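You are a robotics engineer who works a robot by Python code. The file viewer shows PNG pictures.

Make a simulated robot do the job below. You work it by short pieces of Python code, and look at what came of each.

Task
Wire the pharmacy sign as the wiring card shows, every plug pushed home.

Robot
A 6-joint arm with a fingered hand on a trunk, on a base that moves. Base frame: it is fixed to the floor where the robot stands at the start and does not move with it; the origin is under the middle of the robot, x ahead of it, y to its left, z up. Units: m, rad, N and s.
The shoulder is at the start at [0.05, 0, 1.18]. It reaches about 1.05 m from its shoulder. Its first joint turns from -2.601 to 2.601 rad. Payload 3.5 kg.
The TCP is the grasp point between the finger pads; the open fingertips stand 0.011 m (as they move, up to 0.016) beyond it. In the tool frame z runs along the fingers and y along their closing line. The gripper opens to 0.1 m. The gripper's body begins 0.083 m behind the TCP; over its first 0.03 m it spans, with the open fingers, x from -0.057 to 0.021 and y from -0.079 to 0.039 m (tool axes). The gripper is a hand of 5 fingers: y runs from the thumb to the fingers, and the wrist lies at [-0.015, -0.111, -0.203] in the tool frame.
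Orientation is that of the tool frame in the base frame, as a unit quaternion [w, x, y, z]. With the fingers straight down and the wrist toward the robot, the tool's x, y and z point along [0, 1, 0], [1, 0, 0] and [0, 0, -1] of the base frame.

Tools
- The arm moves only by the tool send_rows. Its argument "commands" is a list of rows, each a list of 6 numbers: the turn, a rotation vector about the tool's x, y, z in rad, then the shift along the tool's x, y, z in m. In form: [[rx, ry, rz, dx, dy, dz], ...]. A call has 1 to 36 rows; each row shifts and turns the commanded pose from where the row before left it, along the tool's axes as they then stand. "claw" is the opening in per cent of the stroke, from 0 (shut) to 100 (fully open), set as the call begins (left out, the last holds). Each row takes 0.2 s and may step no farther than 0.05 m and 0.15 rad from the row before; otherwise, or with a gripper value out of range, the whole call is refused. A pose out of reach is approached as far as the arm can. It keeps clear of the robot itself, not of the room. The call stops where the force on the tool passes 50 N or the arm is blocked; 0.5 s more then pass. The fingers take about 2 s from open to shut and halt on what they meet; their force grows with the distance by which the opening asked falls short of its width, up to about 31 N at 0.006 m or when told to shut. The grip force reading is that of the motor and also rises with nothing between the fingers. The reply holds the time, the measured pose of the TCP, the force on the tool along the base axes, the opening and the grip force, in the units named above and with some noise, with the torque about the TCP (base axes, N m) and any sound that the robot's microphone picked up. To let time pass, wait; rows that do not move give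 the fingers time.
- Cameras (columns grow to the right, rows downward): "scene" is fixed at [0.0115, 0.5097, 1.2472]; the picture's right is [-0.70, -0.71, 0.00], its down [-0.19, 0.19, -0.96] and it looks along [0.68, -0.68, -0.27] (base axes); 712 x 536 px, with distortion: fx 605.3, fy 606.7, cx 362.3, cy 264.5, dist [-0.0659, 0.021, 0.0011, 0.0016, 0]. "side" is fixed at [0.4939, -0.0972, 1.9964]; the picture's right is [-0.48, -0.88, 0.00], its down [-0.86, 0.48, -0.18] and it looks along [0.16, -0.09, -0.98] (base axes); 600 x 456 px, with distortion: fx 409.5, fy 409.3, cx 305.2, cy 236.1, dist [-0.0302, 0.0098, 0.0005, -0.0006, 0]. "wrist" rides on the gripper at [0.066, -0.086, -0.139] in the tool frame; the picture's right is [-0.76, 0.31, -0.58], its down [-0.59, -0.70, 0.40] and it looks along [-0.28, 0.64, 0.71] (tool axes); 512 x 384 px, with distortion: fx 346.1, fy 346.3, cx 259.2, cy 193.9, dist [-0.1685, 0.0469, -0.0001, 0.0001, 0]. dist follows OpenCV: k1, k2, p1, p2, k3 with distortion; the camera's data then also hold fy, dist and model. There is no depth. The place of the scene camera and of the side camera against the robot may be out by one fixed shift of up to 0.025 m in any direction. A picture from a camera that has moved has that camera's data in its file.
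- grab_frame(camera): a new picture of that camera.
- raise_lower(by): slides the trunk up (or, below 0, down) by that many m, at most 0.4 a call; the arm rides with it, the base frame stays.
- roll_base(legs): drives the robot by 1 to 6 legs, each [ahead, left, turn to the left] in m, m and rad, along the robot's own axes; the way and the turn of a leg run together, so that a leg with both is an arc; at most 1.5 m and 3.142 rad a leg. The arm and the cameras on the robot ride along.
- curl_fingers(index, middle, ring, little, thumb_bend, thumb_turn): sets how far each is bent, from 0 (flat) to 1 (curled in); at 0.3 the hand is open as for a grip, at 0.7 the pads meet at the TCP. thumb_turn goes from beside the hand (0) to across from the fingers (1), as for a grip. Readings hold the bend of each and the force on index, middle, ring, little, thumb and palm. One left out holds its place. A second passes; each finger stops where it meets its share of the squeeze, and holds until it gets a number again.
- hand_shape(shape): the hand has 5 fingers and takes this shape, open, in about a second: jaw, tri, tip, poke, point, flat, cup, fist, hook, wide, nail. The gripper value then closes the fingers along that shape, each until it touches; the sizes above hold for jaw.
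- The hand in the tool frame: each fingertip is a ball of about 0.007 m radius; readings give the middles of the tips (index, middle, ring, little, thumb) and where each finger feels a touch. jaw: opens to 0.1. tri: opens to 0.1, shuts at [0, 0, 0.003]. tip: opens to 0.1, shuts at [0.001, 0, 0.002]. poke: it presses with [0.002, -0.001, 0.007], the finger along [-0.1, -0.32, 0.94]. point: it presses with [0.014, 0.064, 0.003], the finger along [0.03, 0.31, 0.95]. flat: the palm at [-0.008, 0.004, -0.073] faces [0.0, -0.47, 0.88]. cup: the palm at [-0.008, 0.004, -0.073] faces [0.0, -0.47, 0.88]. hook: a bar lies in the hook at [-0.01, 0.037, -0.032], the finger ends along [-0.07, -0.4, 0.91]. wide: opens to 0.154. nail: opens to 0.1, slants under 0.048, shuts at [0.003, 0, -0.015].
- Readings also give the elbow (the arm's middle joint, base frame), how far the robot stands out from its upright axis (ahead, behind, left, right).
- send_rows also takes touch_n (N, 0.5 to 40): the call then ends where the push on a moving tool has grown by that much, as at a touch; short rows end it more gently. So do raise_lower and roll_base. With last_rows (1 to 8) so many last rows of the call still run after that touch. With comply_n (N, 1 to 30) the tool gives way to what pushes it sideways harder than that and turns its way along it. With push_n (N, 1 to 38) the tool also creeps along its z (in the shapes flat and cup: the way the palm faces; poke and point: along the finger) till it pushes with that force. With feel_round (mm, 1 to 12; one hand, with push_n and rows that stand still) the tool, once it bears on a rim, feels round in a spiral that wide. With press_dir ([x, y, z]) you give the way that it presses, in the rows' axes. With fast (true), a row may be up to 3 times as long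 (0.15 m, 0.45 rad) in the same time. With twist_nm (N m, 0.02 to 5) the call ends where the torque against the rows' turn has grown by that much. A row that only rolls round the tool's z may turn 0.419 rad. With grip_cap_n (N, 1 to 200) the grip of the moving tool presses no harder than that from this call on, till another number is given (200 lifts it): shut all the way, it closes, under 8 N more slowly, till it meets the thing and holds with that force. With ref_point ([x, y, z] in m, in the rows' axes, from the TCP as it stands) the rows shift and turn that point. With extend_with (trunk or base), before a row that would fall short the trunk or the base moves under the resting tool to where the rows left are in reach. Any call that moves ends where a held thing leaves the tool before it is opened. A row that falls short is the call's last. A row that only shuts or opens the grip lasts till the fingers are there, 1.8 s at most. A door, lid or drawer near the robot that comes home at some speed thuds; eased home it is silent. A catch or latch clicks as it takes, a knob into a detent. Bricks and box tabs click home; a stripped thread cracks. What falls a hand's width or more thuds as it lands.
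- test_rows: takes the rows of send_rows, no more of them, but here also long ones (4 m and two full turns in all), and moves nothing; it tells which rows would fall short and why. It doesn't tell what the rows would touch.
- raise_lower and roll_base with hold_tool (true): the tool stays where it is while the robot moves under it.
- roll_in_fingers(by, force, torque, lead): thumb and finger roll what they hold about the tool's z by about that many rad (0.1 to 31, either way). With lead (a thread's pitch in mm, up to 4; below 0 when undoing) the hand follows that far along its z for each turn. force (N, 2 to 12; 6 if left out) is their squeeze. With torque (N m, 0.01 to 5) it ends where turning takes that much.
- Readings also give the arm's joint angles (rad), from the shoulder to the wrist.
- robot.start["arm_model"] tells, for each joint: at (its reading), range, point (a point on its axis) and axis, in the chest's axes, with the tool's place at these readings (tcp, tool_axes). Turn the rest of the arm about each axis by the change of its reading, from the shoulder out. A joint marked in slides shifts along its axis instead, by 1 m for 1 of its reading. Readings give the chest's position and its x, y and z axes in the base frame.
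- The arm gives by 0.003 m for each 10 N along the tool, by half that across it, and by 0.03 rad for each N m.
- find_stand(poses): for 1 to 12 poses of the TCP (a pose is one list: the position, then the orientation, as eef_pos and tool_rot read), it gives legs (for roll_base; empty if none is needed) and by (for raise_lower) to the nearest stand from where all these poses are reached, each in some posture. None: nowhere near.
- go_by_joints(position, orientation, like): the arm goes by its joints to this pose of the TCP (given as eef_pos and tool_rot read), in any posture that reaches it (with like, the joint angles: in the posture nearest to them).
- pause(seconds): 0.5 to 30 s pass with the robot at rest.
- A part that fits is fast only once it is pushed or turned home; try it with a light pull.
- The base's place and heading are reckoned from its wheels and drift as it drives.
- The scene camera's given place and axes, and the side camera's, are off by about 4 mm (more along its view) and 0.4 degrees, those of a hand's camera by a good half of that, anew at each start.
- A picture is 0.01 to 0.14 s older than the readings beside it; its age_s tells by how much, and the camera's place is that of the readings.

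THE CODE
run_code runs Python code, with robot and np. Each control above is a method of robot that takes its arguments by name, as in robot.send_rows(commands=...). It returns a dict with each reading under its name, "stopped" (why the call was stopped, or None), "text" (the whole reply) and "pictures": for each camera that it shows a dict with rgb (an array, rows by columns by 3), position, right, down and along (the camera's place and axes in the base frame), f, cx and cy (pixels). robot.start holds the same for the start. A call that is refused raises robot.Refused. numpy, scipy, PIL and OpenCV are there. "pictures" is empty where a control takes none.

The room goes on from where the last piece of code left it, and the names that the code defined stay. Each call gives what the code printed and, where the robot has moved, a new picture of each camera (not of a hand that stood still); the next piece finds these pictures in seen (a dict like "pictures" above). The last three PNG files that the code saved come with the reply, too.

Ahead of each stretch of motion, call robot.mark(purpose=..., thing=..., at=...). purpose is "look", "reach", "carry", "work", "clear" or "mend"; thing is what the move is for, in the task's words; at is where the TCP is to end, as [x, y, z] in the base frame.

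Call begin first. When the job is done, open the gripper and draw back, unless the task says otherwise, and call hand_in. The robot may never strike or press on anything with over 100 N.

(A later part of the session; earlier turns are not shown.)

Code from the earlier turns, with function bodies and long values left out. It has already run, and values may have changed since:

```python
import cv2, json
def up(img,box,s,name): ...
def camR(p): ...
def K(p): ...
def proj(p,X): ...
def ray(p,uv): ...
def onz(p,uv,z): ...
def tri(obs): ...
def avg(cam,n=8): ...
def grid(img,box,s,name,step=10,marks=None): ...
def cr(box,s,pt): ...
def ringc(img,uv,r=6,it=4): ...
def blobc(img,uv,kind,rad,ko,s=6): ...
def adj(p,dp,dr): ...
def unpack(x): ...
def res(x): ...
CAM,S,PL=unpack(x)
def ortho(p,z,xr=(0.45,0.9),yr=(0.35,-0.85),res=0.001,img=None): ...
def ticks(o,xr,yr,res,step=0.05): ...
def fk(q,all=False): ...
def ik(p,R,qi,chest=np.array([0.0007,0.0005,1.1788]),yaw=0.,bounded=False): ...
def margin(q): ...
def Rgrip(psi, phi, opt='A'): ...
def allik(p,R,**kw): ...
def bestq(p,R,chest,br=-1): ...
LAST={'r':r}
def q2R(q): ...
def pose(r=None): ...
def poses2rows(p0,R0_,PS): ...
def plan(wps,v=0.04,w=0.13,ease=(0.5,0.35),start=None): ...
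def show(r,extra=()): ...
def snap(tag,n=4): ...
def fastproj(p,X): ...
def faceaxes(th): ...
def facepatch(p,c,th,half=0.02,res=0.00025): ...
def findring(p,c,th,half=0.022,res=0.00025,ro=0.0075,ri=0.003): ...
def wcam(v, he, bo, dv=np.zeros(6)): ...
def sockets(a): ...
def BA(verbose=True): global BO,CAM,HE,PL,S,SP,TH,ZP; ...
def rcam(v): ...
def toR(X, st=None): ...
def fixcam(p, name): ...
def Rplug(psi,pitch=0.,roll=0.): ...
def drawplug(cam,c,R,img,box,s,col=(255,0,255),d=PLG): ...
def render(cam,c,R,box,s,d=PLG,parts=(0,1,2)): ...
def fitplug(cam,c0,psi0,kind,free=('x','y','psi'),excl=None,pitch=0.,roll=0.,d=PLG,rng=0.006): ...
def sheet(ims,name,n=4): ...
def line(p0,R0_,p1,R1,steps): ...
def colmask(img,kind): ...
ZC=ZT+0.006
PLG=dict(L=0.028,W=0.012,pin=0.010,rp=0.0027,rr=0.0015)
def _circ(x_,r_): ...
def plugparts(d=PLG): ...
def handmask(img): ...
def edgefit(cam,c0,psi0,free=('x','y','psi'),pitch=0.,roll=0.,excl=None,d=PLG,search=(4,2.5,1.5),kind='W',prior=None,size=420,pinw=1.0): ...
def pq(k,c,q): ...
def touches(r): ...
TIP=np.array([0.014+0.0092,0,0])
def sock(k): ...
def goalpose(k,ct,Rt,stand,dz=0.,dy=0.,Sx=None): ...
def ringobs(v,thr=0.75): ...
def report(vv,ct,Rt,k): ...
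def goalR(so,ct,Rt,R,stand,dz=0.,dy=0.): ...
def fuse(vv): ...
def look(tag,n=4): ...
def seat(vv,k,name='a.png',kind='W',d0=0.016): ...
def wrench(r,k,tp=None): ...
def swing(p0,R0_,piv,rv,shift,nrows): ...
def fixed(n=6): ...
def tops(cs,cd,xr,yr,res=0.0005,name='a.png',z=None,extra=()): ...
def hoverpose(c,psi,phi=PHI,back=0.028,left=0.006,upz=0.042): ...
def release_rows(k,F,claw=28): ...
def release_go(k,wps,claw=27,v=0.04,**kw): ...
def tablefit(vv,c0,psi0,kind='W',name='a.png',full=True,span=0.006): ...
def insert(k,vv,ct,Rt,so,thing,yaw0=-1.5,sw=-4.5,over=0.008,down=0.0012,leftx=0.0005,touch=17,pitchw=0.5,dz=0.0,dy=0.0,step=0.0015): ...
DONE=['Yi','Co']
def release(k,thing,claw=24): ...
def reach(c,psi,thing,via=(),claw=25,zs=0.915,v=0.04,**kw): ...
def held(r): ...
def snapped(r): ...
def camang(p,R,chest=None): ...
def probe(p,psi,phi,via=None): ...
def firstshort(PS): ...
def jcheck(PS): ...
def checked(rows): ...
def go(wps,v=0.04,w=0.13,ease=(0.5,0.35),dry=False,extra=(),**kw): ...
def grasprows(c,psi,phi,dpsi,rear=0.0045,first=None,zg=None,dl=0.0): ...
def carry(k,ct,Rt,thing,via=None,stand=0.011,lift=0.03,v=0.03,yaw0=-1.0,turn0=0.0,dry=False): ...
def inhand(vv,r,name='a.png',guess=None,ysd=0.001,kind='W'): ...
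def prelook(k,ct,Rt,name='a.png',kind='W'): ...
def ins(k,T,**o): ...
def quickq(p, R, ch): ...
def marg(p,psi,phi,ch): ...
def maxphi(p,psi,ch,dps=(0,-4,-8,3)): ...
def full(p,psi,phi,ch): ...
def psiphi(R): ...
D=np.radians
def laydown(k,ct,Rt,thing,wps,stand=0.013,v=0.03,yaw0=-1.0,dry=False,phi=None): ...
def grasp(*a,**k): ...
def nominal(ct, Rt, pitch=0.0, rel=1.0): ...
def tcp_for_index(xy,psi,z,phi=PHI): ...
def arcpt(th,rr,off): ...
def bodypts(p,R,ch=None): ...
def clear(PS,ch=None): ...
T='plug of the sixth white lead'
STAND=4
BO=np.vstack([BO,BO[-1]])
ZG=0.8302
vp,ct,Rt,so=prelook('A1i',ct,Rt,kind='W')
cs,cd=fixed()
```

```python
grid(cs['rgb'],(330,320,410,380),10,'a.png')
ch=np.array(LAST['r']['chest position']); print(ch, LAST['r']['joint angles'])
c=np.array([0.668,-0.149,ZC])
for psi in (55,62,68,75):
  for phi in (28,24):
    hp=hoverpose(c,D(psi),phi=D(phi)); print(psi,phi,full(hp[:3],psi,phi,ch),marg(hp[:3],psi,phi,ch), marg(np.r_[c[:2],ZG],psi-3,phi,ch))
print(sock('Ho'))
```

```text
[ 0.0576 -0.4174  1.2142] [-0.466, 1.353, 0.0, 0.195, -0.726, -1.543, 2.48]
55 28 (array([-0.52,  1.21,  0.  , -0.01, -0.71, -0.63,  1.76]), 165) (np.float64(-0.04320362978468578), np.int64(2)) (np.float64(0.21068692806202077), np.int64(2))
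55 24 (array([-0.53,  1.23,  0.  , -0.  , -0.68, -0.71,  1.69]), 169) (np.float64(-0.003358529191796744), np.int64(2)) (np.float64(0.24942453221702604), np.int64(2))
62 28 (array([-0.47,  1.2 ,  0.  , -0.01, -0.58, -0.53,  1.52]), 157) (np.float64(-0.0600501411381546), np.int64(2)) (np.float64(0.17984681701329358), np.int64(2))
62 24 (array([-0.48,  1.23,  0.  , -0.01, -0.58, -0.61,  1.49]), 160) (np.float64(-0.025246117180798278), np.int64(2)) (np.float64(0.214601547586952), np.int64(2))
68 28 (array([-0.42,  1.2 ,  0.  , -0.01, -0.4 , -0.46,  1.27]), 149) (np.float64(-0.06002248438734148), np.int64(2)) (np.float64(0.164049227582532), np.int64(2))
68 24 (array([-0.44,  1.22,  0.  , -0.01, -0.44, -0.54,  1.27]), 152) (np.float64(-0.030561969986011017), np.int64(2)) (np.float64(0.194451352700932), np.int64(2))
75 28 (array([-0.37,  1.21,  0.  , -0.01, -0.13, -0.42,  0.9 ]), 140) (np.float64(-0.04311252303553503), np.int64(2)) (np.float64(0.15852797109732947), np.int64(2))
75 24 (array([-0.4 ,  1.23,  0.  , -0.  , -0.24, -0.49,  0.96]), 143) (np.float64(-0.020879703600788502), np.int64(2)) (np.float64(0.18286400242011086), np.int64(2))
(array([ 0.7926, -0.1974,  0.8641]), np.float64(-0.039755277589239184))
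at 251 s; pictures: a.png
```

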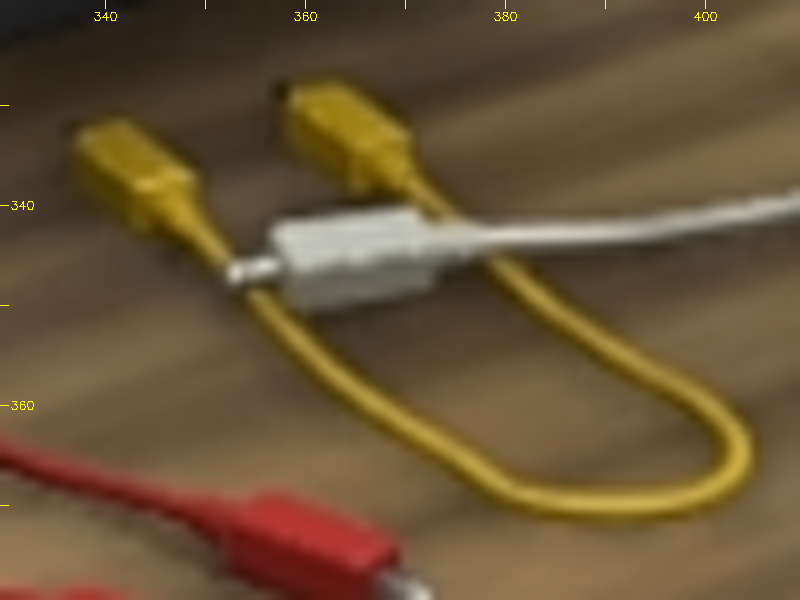

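```python
for psi,phi,back,left,upz in ((60,26,0.016,0.0,0.038),(60,26,0.02,-0.004,0.038),(55,26,0.02,0.0,0.038),(50,26,0.022,0.0,0.04),(60,28,0.016,-0.002,0.036)):
    hp=hoverpose(c,D(psi),phi=D(phi),back=back,left=left,upz=upz); print(psi,phi,back,left,np.round(hp[:3],3),full(hp[:3],psi,phi,ch),marg(hp[:3],psi,phi,ch))
hp=hoverpose(c,D(58),phi=D(26),back=0.018,left=-0.001,upz=0.038)
p0,R0_=pose(); ps,ph=psiphi(R0_)
wps=[[0.742,-0.247,0.915,ps+D(4),ph],[0.69,-0.195,0.912,D(42),D(25)],hp]
go(wps,dry=True); print(clear(plan(wps)[1]))
```

```text
60 26 0.016 0.0 [ 0.657 -0.168  0.87 ] (array([-0.49,  1.22,  0.  ,  0.01, -0.62, -0.6 ,  1.58]), 161) (np.float64(0.030070239074020677), np.int64(2))
60 26 0.02 -0.004 [ 0.658 -0.174  0.87 ] (array([-0.48,  1.22,  0.  ,  0.  , -0.61, -0.59,  1.56]), 161) (np.float64(0.024151810007612684), np.int64(2))
55 26 0.02 0.0 [ 0.653 -0.17   0.87 ] (array([-0.52,  1.22,  0.  ,  0.01, -0.69, -0.67,  1.72]), 166) (np.float64(0.028926698164975784), np.int64(2))
50 26 0.022 0.0 [ 0.65  -0.17   0.872] (array([-0.55,  1.22,  0.  ,  0.01, -0.75, -0.74,  1.84]), 171) (np.float64(0.03933555390562421), np.int64(2))
60 28 0.016 -0.002 [ 0.659 -0.169  0.868] (array([-0.48,  1.2 ,  0.  ,  0.  , -0.62, -0.56,  1.6 ]), 159) (np.float64(0.020977670806299475), np.int64(2))
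11 rows ((0.03, 2, array([ 0.656, -0.17 ,  0.87 ])), array([-0.51,  1.22,  0.  ,  0.01, -0.65, -0.63,  1.63]), 0.11)
every row is in reach
(0.0429, 'cam', 0)
at 251 s; pictures: scene, wrist, side
```

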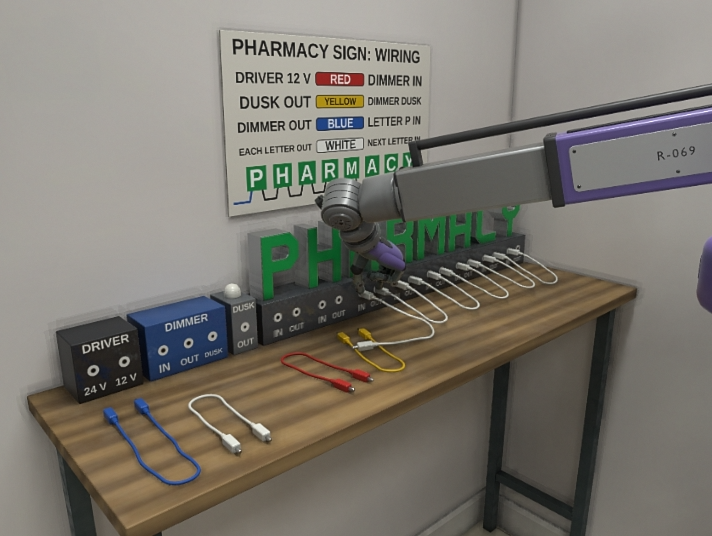

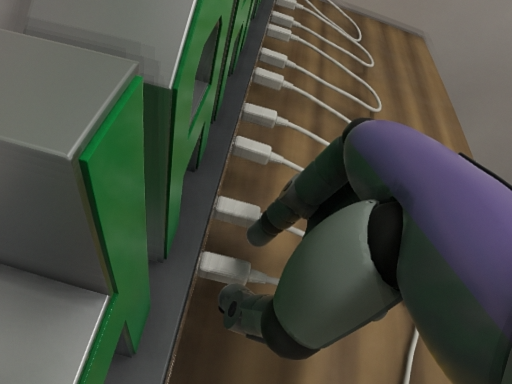

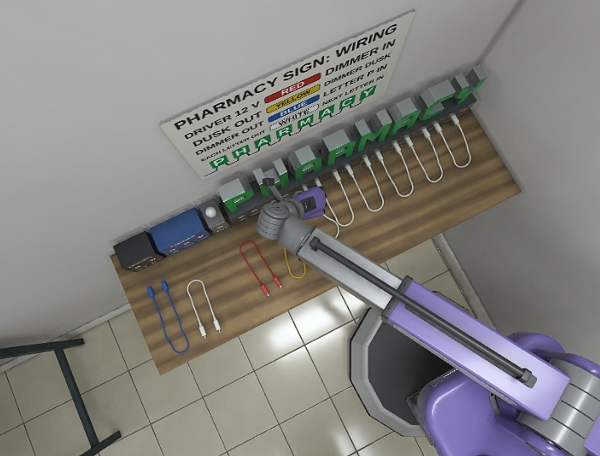

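```python
T='second plug of the sixth white lead'
robot.mark(purpose='reach',thing=T,at=[float(c[0]),float(c[1]),ZG])
r=go(wps,claw=25)
vh=look('hover W2b'); c,q=tablefit(vh,c,D(64),kind='W',span=0.012)
```

```text
t 253.7 stop None p [ 0.6571 -0.1703  0.8722] psi 57.9 phi 26.3 F [-1.1, 0.0, 0.2] gap 0.0237 grip 0.2
    joints allow a turn about the tool's z of: [2.094, 0.0]
table [ 0.6679 -0.1426  0.8277] psi 66.7 pitch -0.0 roll -16.1 [28.0, 12.0, 9.2, 2.7, 2.6] 101 0.05
at 254 s; pictures: scene, wrist, side, a.png
```

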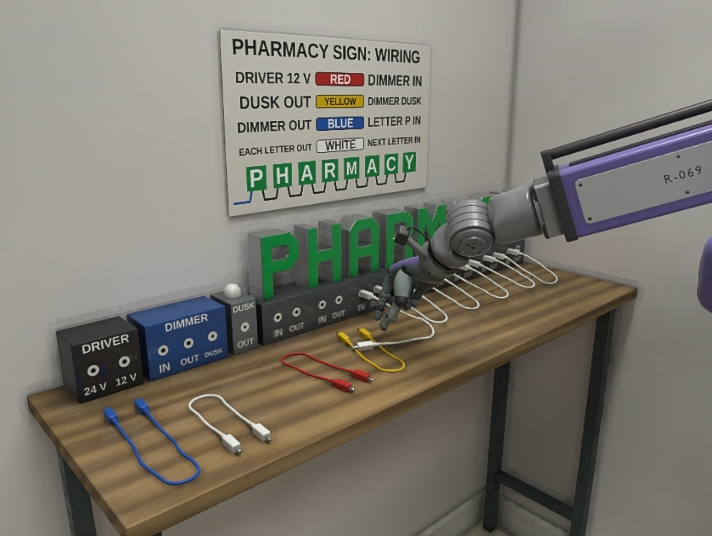

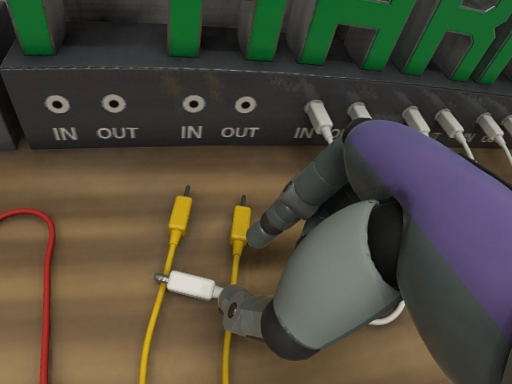

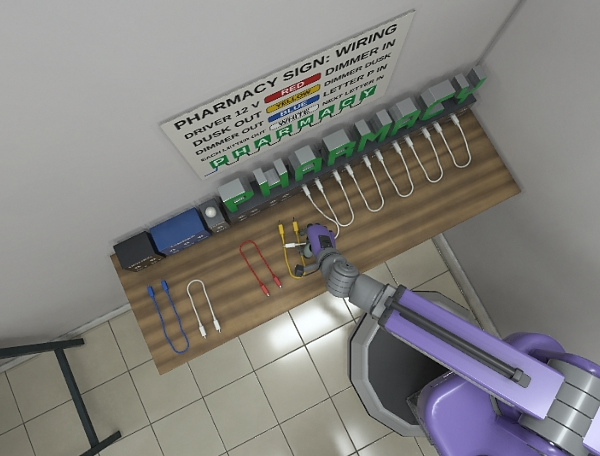

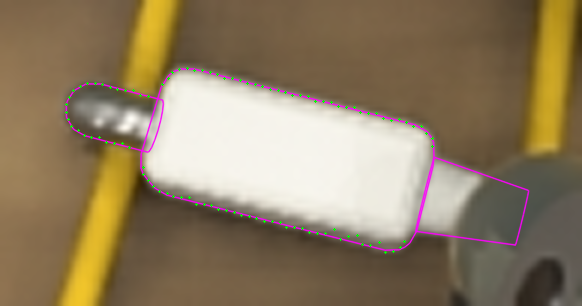

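```python
r=grasp(c,q['psi'],T,phi=D(27),dpsi=-3,rear=0.0035)
assert held(r)
vg=look('closed',2); ct,Rt,im=inhand(vg,r,kind='W'); ctn,Rtn=nominal(ct,Rt,rel=2)
carry('Ho',ctn,Rtn,T,turn0=-8,lift=0.045,dry=True)
```

```text
t 255.2 stop None p [ 0.6618 -0.1483  0.8323] psi 63.7 phi 26.7 F [-1.3, -1.8, 7.1] gap 0.0248 grip 0.1
    finger forces: [0.0, 0.1, 0.0, 0.1, 7.3, 0.0]
    touch: [-, -, -, -, [-0.0052, -0.0197, 0.0104]]
    joints allow a turn about the tool's z of: [2.269, -0.349]
aimed [ 0.6641 -0.1473  0.8302]
t 257.6 stop None p [ 0.663  -0.1471  0.831 ] psi 63.6 phi 26.6 F [-1.8, 0.8, 3.5] gap 0.0125 grip 30.9
    mean force: [-2.62, 0.13, 7.27]
    finger forces: [28.6, 0.1, 0.0, 0.0, 27.2, 0.1]
    fingertips: [[0.0011, 0.0132, 0.0031], [-0.0087, -0.0133, -0.0375], [-0.023, -0.0173, -0.0472], [-0.0312, -0.0163, -0.0562], [0.004, -0.0061, 0.0013]]
    touch: [[0.0011, 0.0101, 0.0028], -, -, -, [0.0025, -0.002, 0.0025]]
    joints allow a turn about the tool's z of: [2.269, -0.349]
held [ 0.6704 -0.1422  0.8257] psi 63.8 pitch 3.0 roll 3.0 [28.0, 12.0, 9.2, 2.7, 2.6] 84 0.07
   rel yaw 0.2 pinch in plug [-4.   0.1  4. ]
12 rows ((0.148, 2, array([ 0.666, -0.15 ,  0.856])), array([-0.56,  1.32,  0.  ,  0.19, -0.76, -1.48,  2.5 ]), 0.12)
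every row is in reach
at 258 s; pictures: scene, wrist, side, a.png
```

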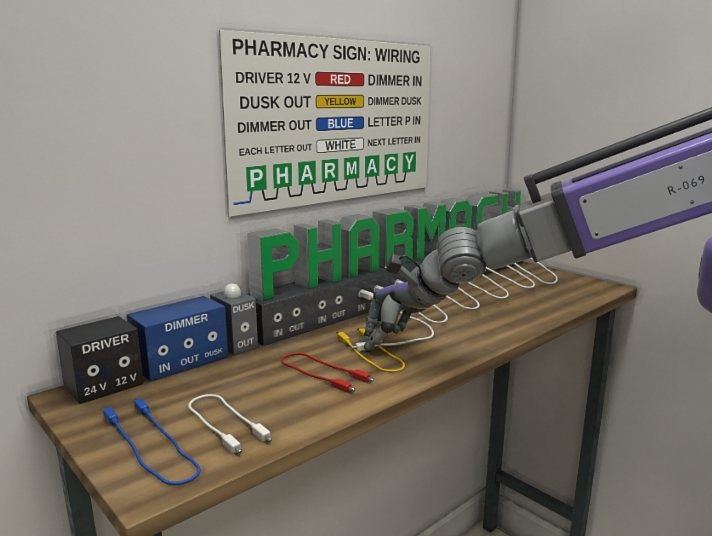

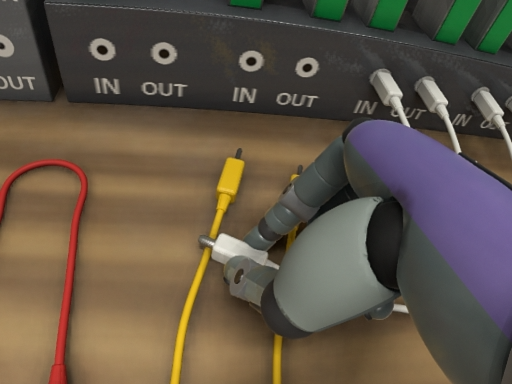

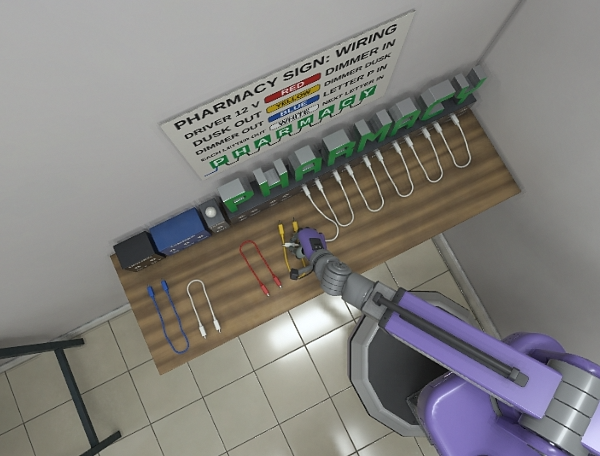

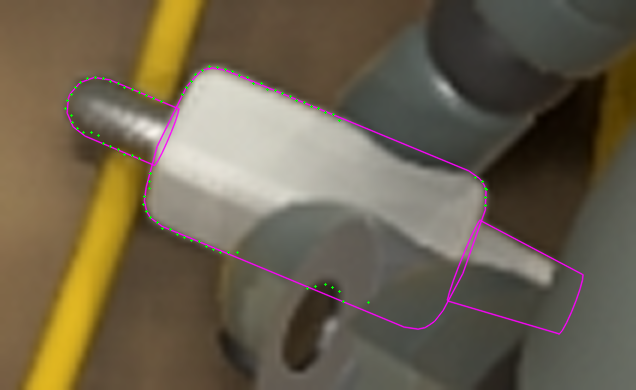

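```python
r=carry('Ho',ctn,Rtn,T,turn0=-8,lift=0.05,stand=0.012)
vp,ct,Rt,so=prelook('Ho',ctn,Rtn,kind='W')
```

```text
t 260.5 stop None p [ 0.7502 -0.1936  0.8686] psi -5.0 phi 25.4 F [0.3, 0.8, 1.1] gap 0.008 grip 13.8
    finger forces: [12.2, 0.0, 0.0, 0.1, 12.3, 0.0]
    fingertips: [[0.0016, 0.0117, 0.0038], [-0.0081, -0.015, -0.0489], [-0.0223, -0.0193, -0.0553], [-0.0324, -0.0161, -0.0634], [0.0015, -0.0095, 0.0034]]
    touch: [[0.0016, 0.0082, 0.0028], -, -, -, [0.0017, -0.0042, 0.0035]]
    joints allow a turn about the tool's z of: [0.698, -1.92]
held [ 0.7574 -0.1959  0.8625] psi -3.2 pitch 3.7 roll 2.0 [28.0, 12.0, 9.2, 2.7, 2.6] 64 0.06
   rel yaw 1.9 pinch in plug [-3.8  0.4  3.8]
socket seen - model [0.3 0.5 0. ]
tip - socket: ahead -12.3 left -0.7 up -0.1 mm; axis yaw -0.9 pitch 3.7
at 261 s; pictures: scene, wrist, side, a.png
```

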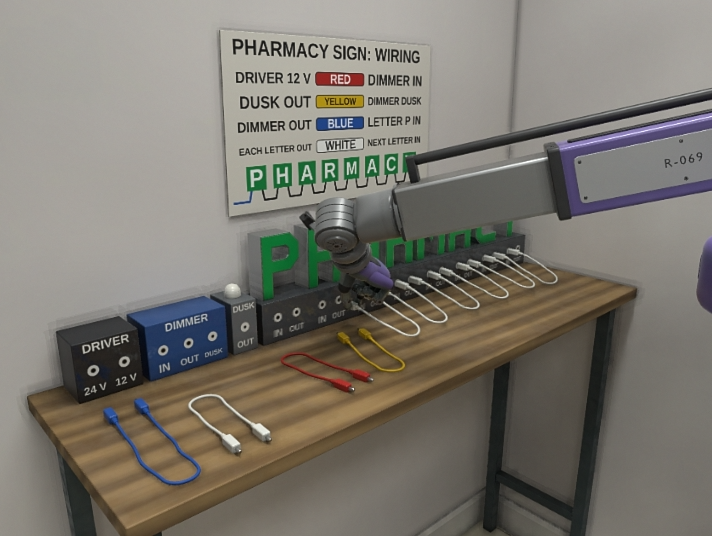

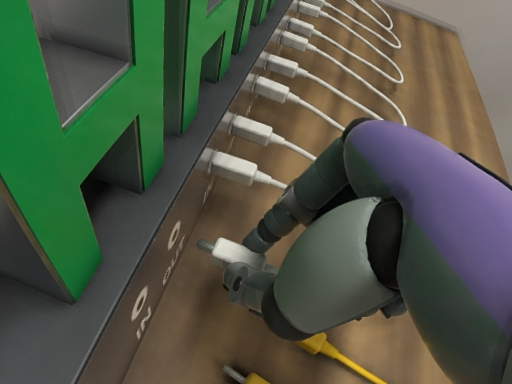

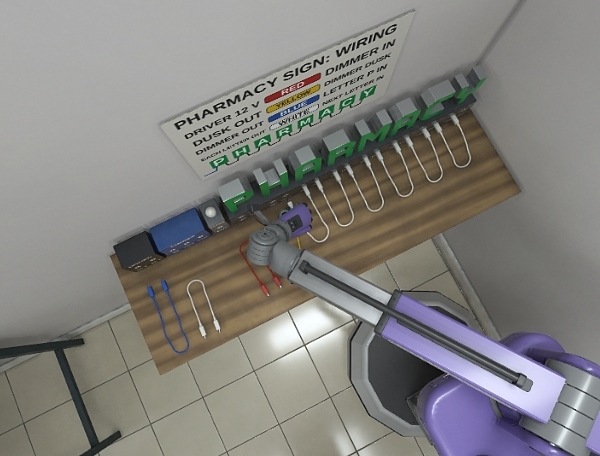

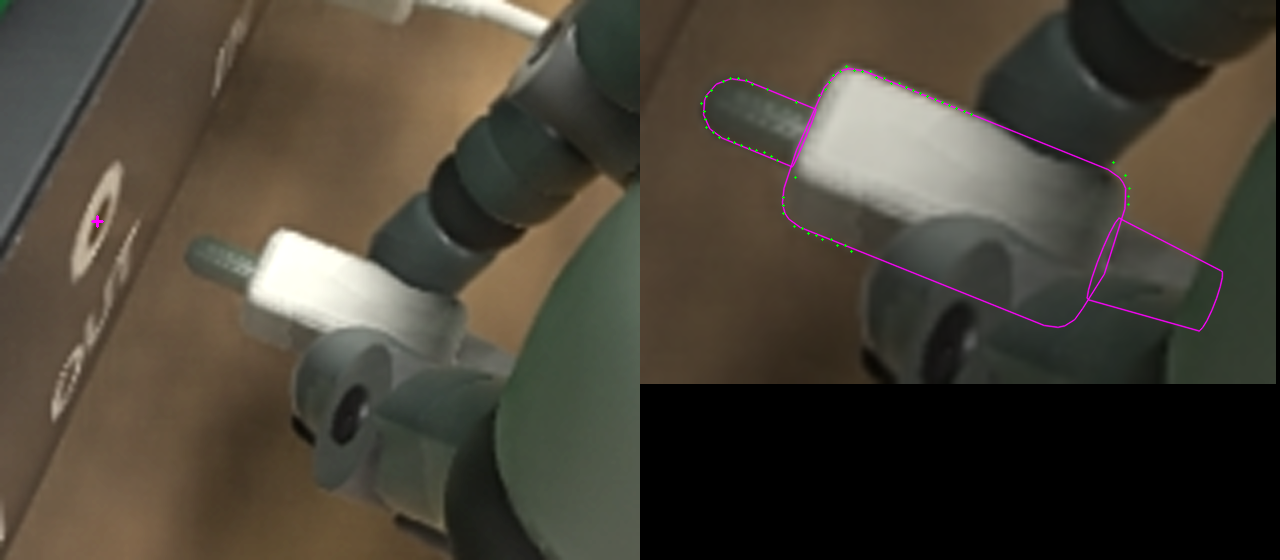

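```python
r=ins('Ho',T,sw=-5,yaw0=-2)
print(DONE)
```

```text
t 264.2 stop None p [ 0.774  -0.1912  0.8691] psi -11.3 phi 23.5 F [-15.1, -0.6, 2.1] gap 0.0063 grip 31.2
    finger forces: [29.1, 0.0, 0.0, 0.0, 25.7, 0.1]
    fingertips: [[0.0011, 0.0126, 0.0033], [-0.0081, -0.015, -0.0489], [-0.0223, -0.0193, -0.0553], [-0.0324, -0.0161, -0.0634], [-0.001, -0.0071, 0.0027]]
    touch: [[0.0012, 0.0112, 0.0028], -, -, -, [0.0013, -0.0023, 0.0022]]
    joints allow a turn about the tool's z of: [0.524, -1.92]
    heard: snap
on tool: F(n,left,up) [-15.1  -1.2   2.1] M at mouth [-0.013 -0.028  0.055]
['Yi', 'Co', 'Ci', 'A2o', 'A2i', 'Mo', 'Mi', 'Ro', 'Ri', 'A1o', 'A1i', 'Ho']
at 264 s; pictures: scene, wrist, side, b.png
```

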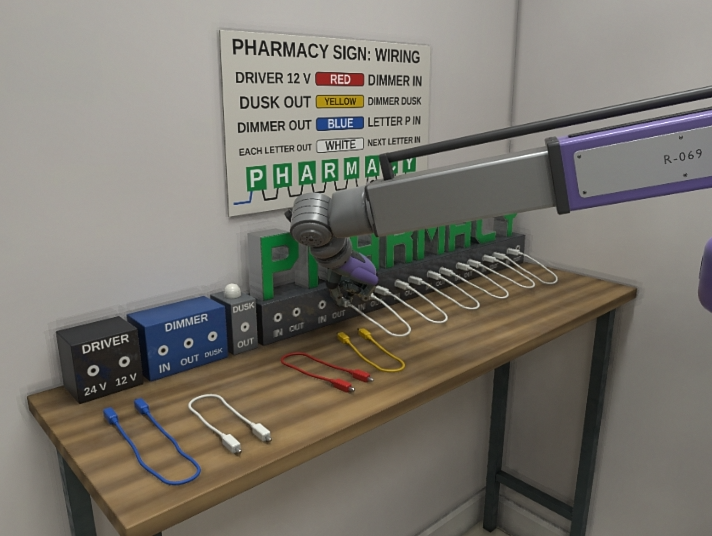

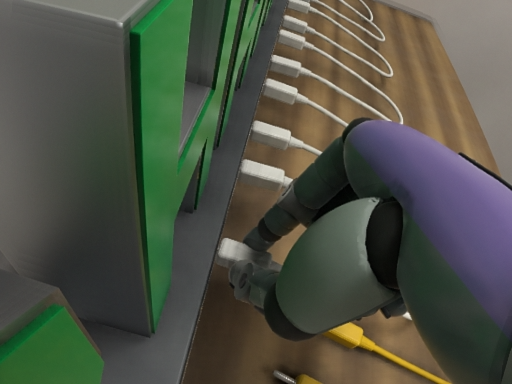

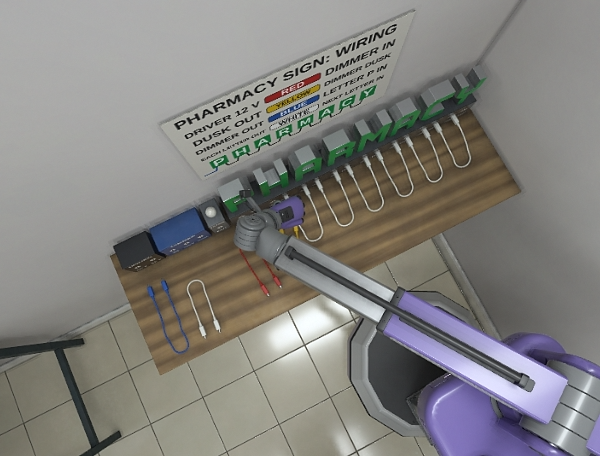

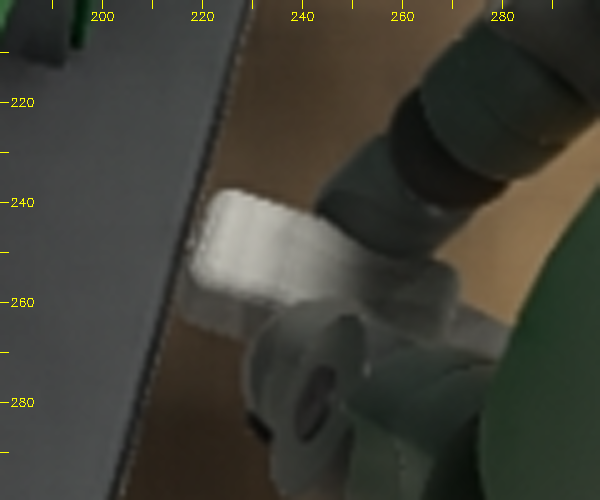

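```python
r=release('Ho',T,claw=23)
cs,cd=fixed(); vw=look('after Ho'); tops(cs,cd,(0.54,0.80),(0.0,-0.27))
grid(cs['rgb'],(320,295,430,385),8,'b.png')
print({k:np.round(toR(v),3) for k,v in PL.items()})
```

```text
t 265.7 stop None p [ 0.7664 -0.1925  0.8834] psi -11.2 phi 23.9 F [0.5, 0.1, 0.0] gap 0.0247 grip 0.0
    finger forces: [0.0, 0.1, 0.0, 0.1, 0.1, 0.0]
    joints allow a turn about the tool's z of: [0.524, -1.92]
{'Ba': array([0.743, 0.262, 0.827]), 'Bb': array([0.736, 0.221, 0.827]), 'W1a': array([0.575, 0.183, 0.827]), 'W1b': array([0.57 , 0.141, 0.827]), 'W2a': array([0.614, 0.066, 0.827]), 'W2b': array([0.629, 0.028, 0.827]), 'Ra': array([ 0.593, -0.019,  0.827]), 'Rb': array([ 0.596, -0.061,  0.827]), 'Ya': array([ 0.72 , -0.142,  0.827]), 'Yb': array([ 0.708, -0.182,  0.827]), 'W3a': array([ 0.56 , -0.239,  0.827]), 'W3b': array([ 0.555, -0.281,  0.827]), 'W4a': array([ 0.624, -0.442,  0.827]), 'W4b': array([ 0.583, -0.432,  0.827]), 'W5a': array([ 0.737, -0.357,  0.827]), 'W5b': array([ 0.695, -0.358,  0.827]), 'W6a': array([ 0.674, -0.549,  0.827]), 'W6b': array([ 0.635, -0.564,  0.827]), 'W7a': array([ 0.594, -0.558,  0.827]), 'W7b': array([ 0.553, -0.549,  0.827])}
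at 266 s; pictures: scene, wrist, side, a.png, b.png
```

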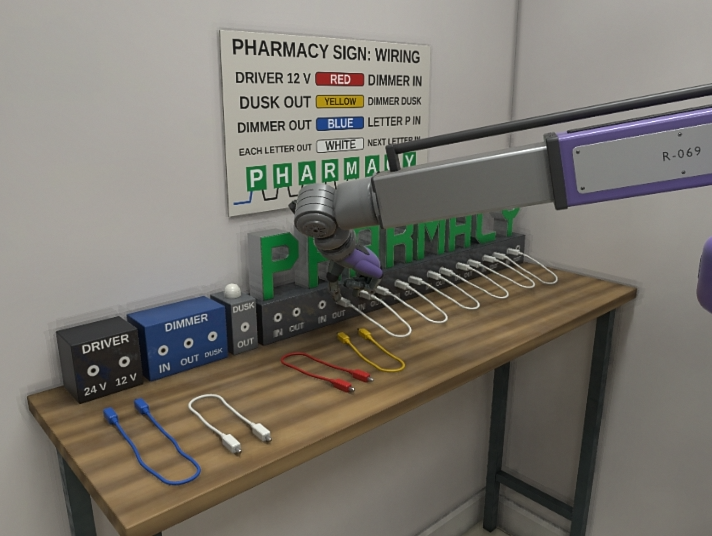

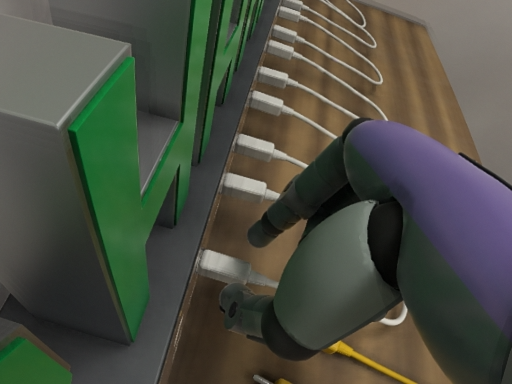

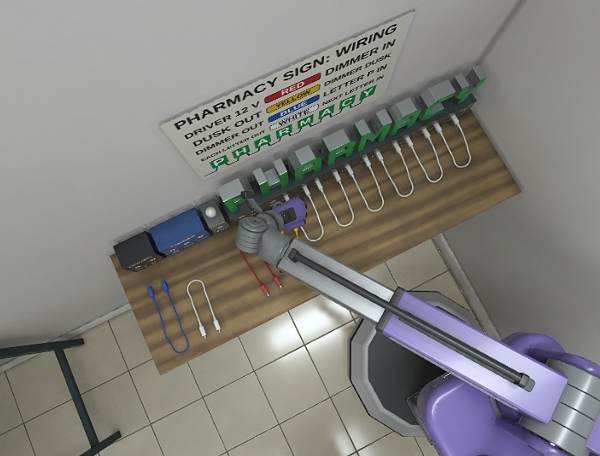

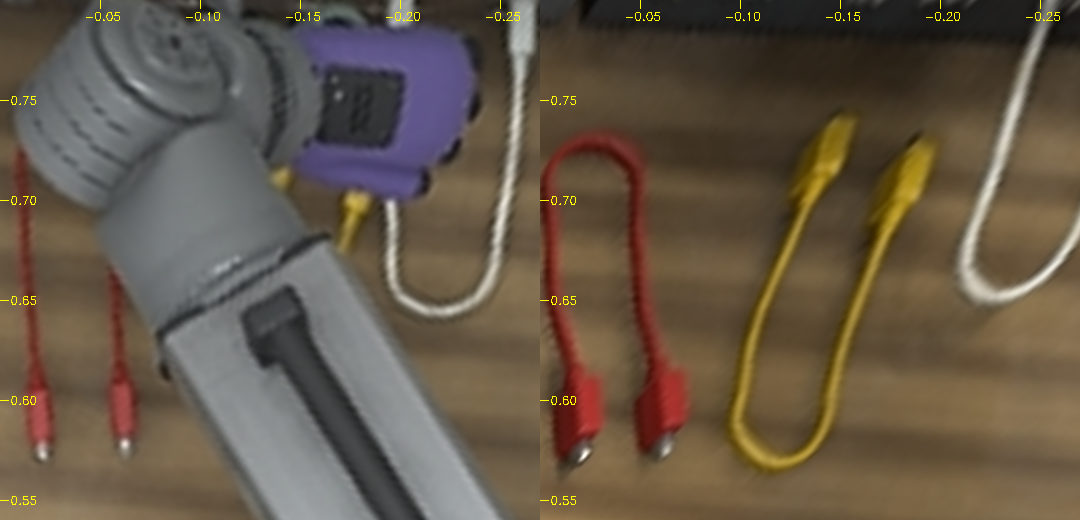

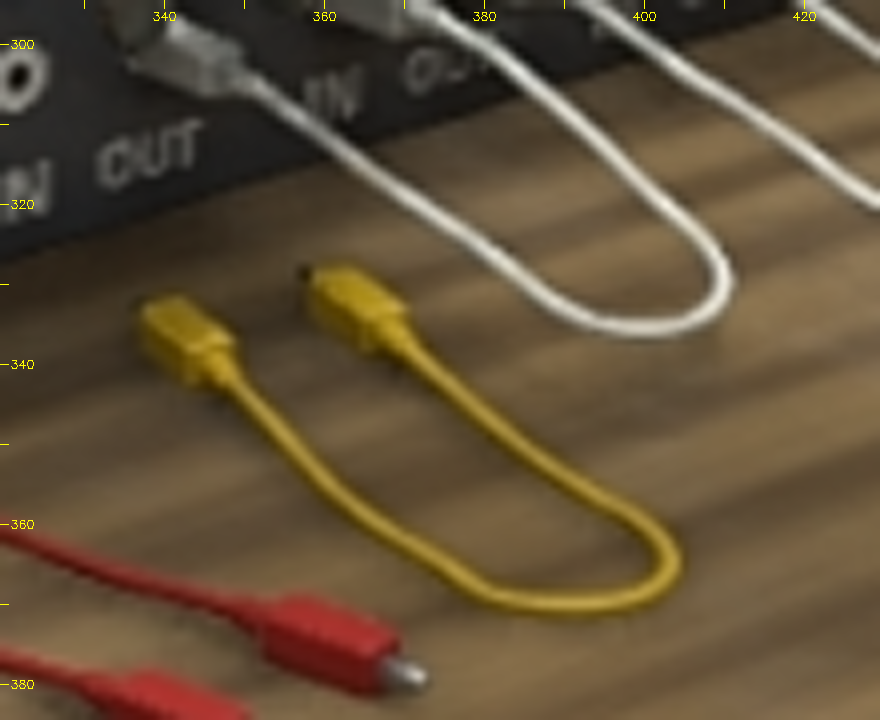

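```python
print(np.round(BO,4))
def insp(k): 
    s,th=sock(k); return [s[0]-0.02,s[1]+0.006,0.869]
jobs={'KOUT':(insp('KOUT'),-12,24),'hangY':([0.745,0.09,1.16],-3,24),'Yhov':([0.64,0.08,0.872],70,26),'Ygr':([0.655,0.11,0.83],90,26),'DDUSK':(insp('DDUSK'),-12,24),
'W1':([0.574,0.183,0.83],175,26),'W1hov':([0.606,0.177,0.874],175,26),'hangW':([0.735,-0.06,1.113],-3,24),'Hi':(insp('Hi'),-12,24),'Whov':([0.645,-0.06,0.87],65,26),'Wgr':([0.655,-0.04,0.83],75,26),'Po':(insp('Po'),-12,24),
'Red':([0.596,-0.02,0.83],175,22),'Rhov':([0.625,-0.025,0.874],170,22),'hangR':([0.745,0.235,1.13],-3,22),'DIN':(insp('DIN'),-12,20),'Rgr':([0.66,0.255,0.83],80,22),'12V':(insp('12V'),-12,20),'Ba':([0.74,0.263,0.83],-3,24),'hangB':([0.745,0.06,1.26],-3,24),'Pi':(insp('Pi'),-12,24),'Bhov':([0.60,0.06,0.87],70,24),'DOUT':(insp('DOUT'),-12,20)}
for bx in (0.0,0.03,0.057,0.08):
  for by in (-0.36,-0.30,-0.26,-0.22,-0.16):
    ch_=np.array([bx,by,1.214]); bad={}
    for k,(p,ps_,ph_) in jobs.items():
        m,i=marg(p,ps_,ph_,ch_)
        if m<0.01: bad[k]=(round(float(m),2),int(i))
    print(bx,by,bad)
```

```text
[[ 0.      0.      0.    ]
 [ 0.0009  0.0005  0.0012]
 [ 0.0023  0.0002  0.0005]
 [-0.0014 -0.0024 -0.0012]
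 [-0.0011 -0.0029 -0.0002]]
0.0 -0.36 {'KOUT': (-0.16, 2), 'hangY': (-0.13, 2), 'DDUSK': (-0.36, 2), 'hangR': (-0.65, 2), 'DIN': (-0.67, 2), '12V': (-0.89, 2), 'Ba': (-0.81, 2), 'hangB': (-0.13, 2), 'DOUT': (-0.53, 2)}
0.0 -0.3 {'KOUT': (0.01, 2), 'DDUSK': (-0.17, 2), 'hangR': (-0.43, 2), 'DIN': (-0.48, 2), '12V': (-0.68, 2), 'Ba': (-0.58, 2), 'DOUT': (-0.34, 2)}
0.0 -0.26 {'DDUSK': (-0.06, 2), 'hangR': (-0.29, 2), 'DIN': (-0.35, 2), '12V': (-0.55, 2), 'Ba': (-0.44, 2), 'DOUT': (-0.22, 2)}
0.0 -0.22 {'hangR': (-0.15, 2), 'DIN': (-0.23, 2), '12V': (-0.42, 2), 'Ba': (-0.3, 2), 'DOUT': (-0.11, 2)}
0.0 -0.16 {'Red': (-0.03, 6), 'Rhov': (-0.05, 6), 'DIN': (-0.06, 2), '12V': (-0.24, 2), 'Ba': (-0.1, 2), 'Bhov': (-0.03, 2)}
0.03 -0.36 {'KOUT': (-0.05, 2), 'hangY': (-0.02, 2), 'DDUSK': (-0.25, 2), 'hangR': (-0.56, 2), 'DIN': (-0.57, 2), '12V': (-0.79, 2), 'Ba': (-0.72, 2), 'hangB': (-0.03, 2), 'DOUT': (-0.42, 2)}
0.03 -0.3 {'DDUSK': (-0.06, 2), 'hangR': (-0.33, 2), 'DIN': (-0.37, 2), '12V': (-0.58, 2), 'Ba': (-0.49, 2), 'DOUT': (-0.22, 2)}
0.03 -0.26 {'Whov': (-0.01, 2), 'hangR': (-0.18, 2), 'DIN': (-0.24, 2), '12V': (-0.44, 2), 'Ba': (-0.34, 2), 'DOUT': (-0.1, 2)}
0.03 -0.22 {'Whov': (-0.06, 2), 'hangR': (-0.04, 2), 'DIN': (-0.11, 2), '12V': (-0.31, 2), 'Ba': (-0.2, 2), 'Bhov': (-0.03, 2)}
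0.03 -0.16 {'Whov': (-0.12, 2), 'Red': (-0.02, 6), 'Rhov': (-0.04, 6), '12V': (-0.12, 2), 'Ba': (0.01, 2), 'Bhov': (-0.16, 2)}
0.057 -0.36 {'DDUSK': (-0.15, 2), 'hangR': (-0.47, 2), 'DIN': (-0.47, 2), '12V': (-0.7, 2), 'Ba': (-0.64, 2), 'hangB': (0.0, 4), 'DOUT': (-0.32, 2)}
0.057 -0.3 {'Whov': (-0.05, 2), 'hangR': (-0.24, 2), 'DIN': (-0.27, 2), '12V': (-0.48, 2), 'Ba': (-0.41, 2), 'DOUT': (-0.12, 2)}
0.057 -0.26 {'Whov': (-0.12, 2), 'hangR': (-0.09, 2), 'DIN': (-0.14, 2), '12V': (-0.34, 2), 'Ba': (-0.26, 2), 'Bhov': (-0.03, 2), 'DOUT': (0.0, 2)}
0.057 -0.22 {'Whov': (-0.18, 2), 'Wgr': (-0.02, 2), 'DIN': (-0.01, 2), '12V': (-0.21, 2), 'Ba': (-0.11, 2), 'Bhov': (-0.14, 2)}
0.057 -0.16 {'Yhov': (-0.08, 2), 'Whov': (-0.24, 2), 'Wgr': (-0.07, 2), 'Red': (-0.01, 6), 'Rhov': (-0.03, 6), '12V': (-0.02, 2), 'Bhov': (-0.27, 2)}
0.08 -0.36 {'DDUSK': (-0.07, 2), 'Whov': (-0.0, 2), 'hangR': (-0.4, 2), 'DIN': (-0.4, 2), '12V': (-0.62, 2), 'Ba': (-0.57, 2), 'hangB': (-0.02, 4), 'DOUT': (-0.24, 2)}
0.08 -0.3 {'Whov': (-0.15, 2), 'Wgr': (0.01, 2), 'hangR': (-0.17, 2), 'DIN': (-0.19, 2), '12V': (-0.4, 2), 'Ba': (-0.34, 2), 'Bhov': (0.01, 2), 'DOUT': (-0.04, 2)}
0.08 -0.26 {'Whov': (-0.22, 2), 'Wgr': (-0.06, 2), 'hangR': (-0.02, 2), 'DIN': (-0.05, 2), '12V': (-0.26, 2), 'Ba': (-0.18, 2), 'Bhov': (-0.11, 2)}
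0.08 -0.22 {'Yhov': (-0.04, 2), 'Whov': (-0.29, 2), 'Wgr': (-0.12, 2), '12V': (-0.13, 2), 'Ba': (-0.04, 2), 'Bhov': (-0.22, 2)}
0.08 -0.16 {'Yhov': (-0.18, 2), 'Whov': (-0.35, 2), 'Wgr': (-0.17, 2), 'Red': (0.0, 6), 'Rhov': (-0.03, 6), 'Bhov': (-0.36, 2)}
at 266 s; pictures: none, as the robot has not moved
```

```python
T='yellow lead, first plug'
c=toR(PL['Yb']); hp=hoverpose(c,D(-16),phi=D(27),back=0.026,left=0.010,upz=0.044)
p0,R0_=pose(); ps,ph=psiphi(R0_)
wps=[[0.735,-0.185,0.903,ps,ph+D(1)],hp]
print(np.round(hp,3),clear(plan(wps)[1]))
robot.mark(purpose='reach',thing=T,at=[float(c[0]),float(c[1]),ZG])
r=go(wps,claw=21)
print([k for k in r if 'base' in k],[r[k] for k in r if 'base' in k])
r=show(robot.roll_base(legs=[[-0.025,0.153,0]],hold_tool=True))
print([r[k] for k in r if 'base' in k], r['chest position'])
STAND+=1; BO=np.vstack([BO,BO[-1]]); vh=look('hover Yb'); BA(False); print(BO[-1], list(vh['rings']))
c,q=tablefit(vh,toR(PL['Yb']),D(-16),kind='Y',span=0.008)
```

```text
[ 0.68  -0.164  0.876 -0.279  0.471] (0.0396, 'cam', 0)
t 267.0 stop None p [ 0.6792 -0.1636  0.8774] psi -15.8 phi 27.0 F [-0.4, 0.1, -0.1] gap 0.0192 grip 0.1
    joints allow a turn about the tool's z of: [0.349, -2.269]
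[] []
t 270.7 stop None p [ 0.6788 -0.1622  0.878 ] psi -15.8 phi 26.9 F [1.5, 0.4, -0.5] gap 0.0192 grip 0.1
[] [0.0326, -0.2629, 1.2129]
[-0.0009 -0.0016 -0.    ] ['Hi']
table [ 0.7077 -0.1819  0.8265] psi -16.9 pitch -0.3 roll 1.3 [28.0, 12.0, 9.2, 2.7, 2.6] 85 0.11
at 271 s; pictures: scene, wrist, side, a.png
```

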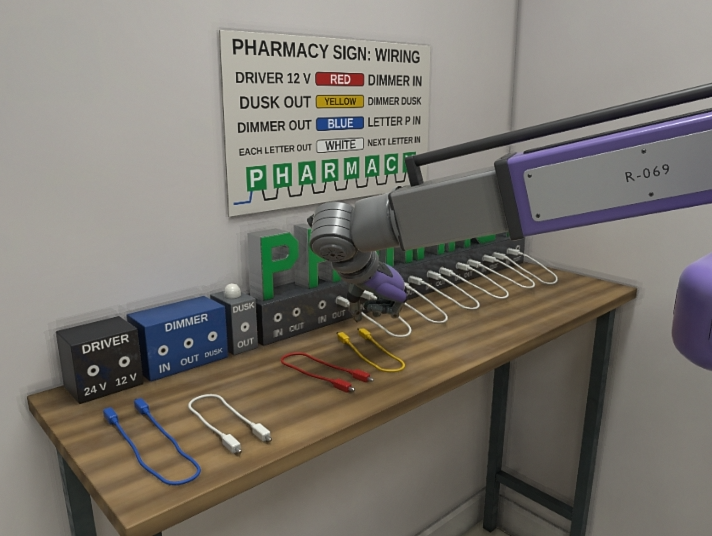

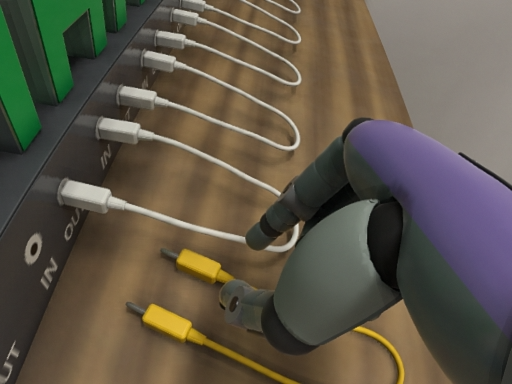

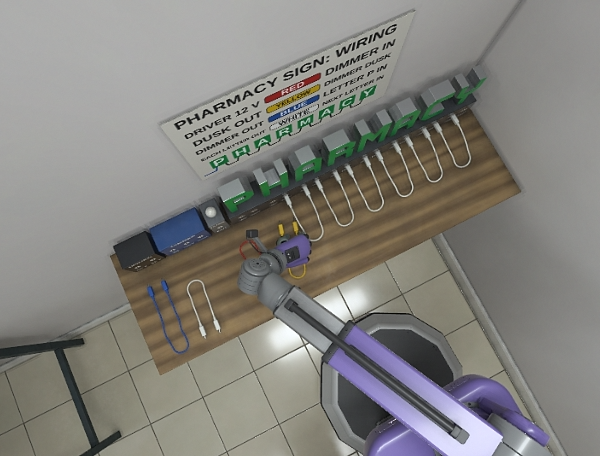

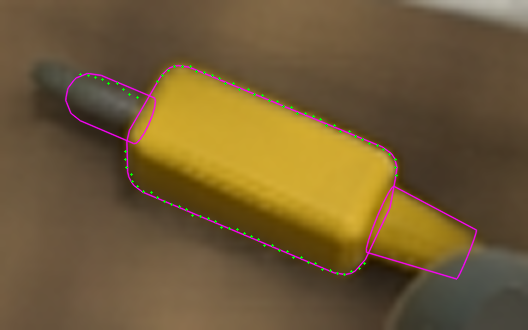

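```python
grid(vh['rgb'],(110,230,250,350),8,'a.png')
```

```text
at 271 s; pictures: a.png
```

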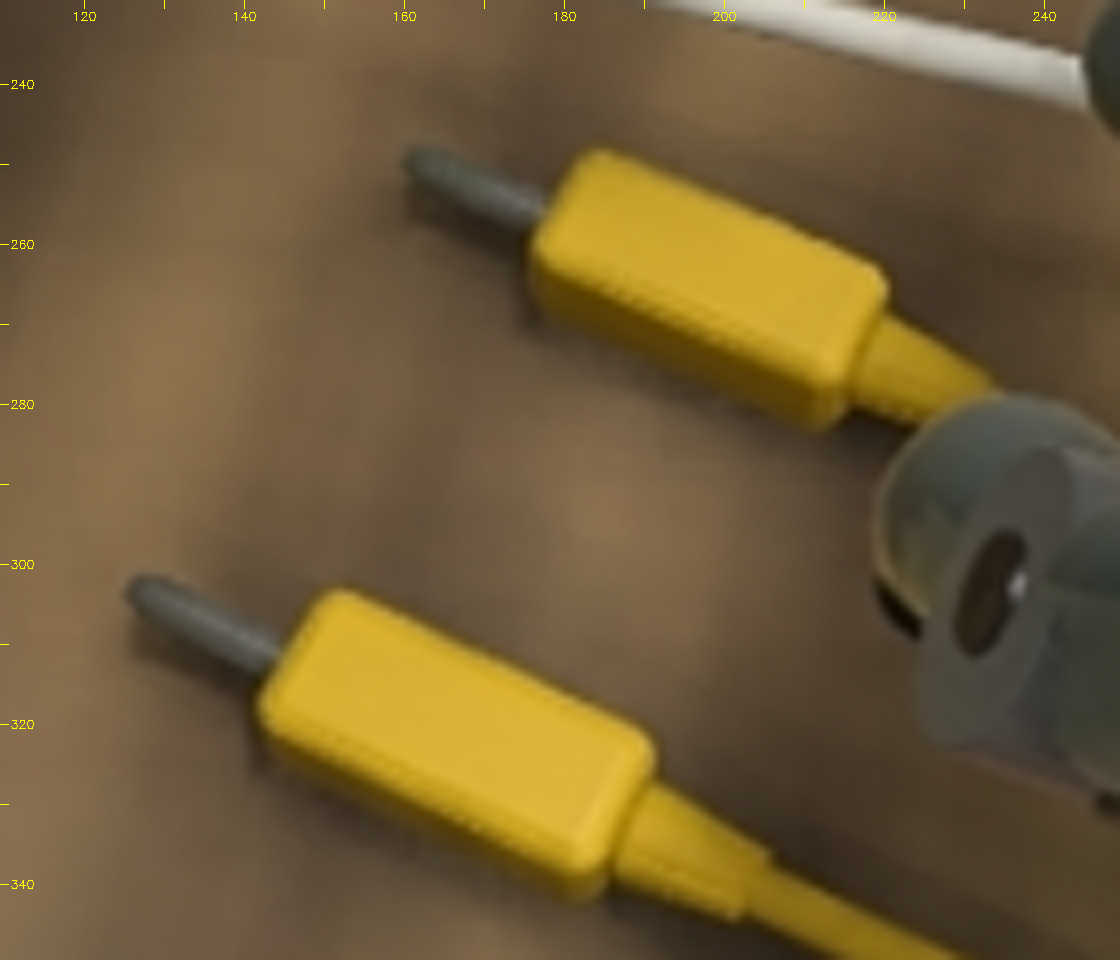

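```python
print(TIP)
cam=rcam(vh); ex=handmask(vh['rgb']); ims=[]
dY=dict(PLG,pin=0.0135,rp=0.0019)
for key in ('Yb','Ya'):
    c1,q1,im=edgefit(cam,toR(PL[key]),D(-16.5),free=('x','y','psi'),excl=ex,kind='Y',d=dY,search=(4,2.5))
    c1,q1,im=edgefit(cam,c1,q1['psi'],free=('x','y','psi','pin','rp','L','W'),excl=ex,kind='Y',d=dY,search=(2.5,1.5,1.2),size=620); pq(key,c1,q1); ims.append(im)
sheet(ims,'a.png',2)
cs,cd=fixed(12)
grid(cs['rgb'],(70,300,350,400),4,'b.png')
ims=[cv2.resize(cs['rgb'][y0:y0+40,x0:x0+60],None,fx=10,fy=10,interpolation=cv2.INTER_CUBIC) for x0,y0 in((95,392),(325,362),(218,420),(325,318))]
sheet(ims,'c.png',2)
```

```text
[0.0232 0.     0.    ]
Yb [ 0.7077 -0.1816  0.8272] psi -17.5 pitch 0.0 roll 0.0 [27.9, 12.0, 13.5, 1.7, 2.6] 102 0.07
Ya [ 0.7209 -0.1431  0.8272] psi -17.2 pitch 0.0 roll 0.0 [27.5, 10.5, 13.3, 1.4, 2.6] 111 0.16
at 271 s; pictures: a.png, b.png, c.png
```

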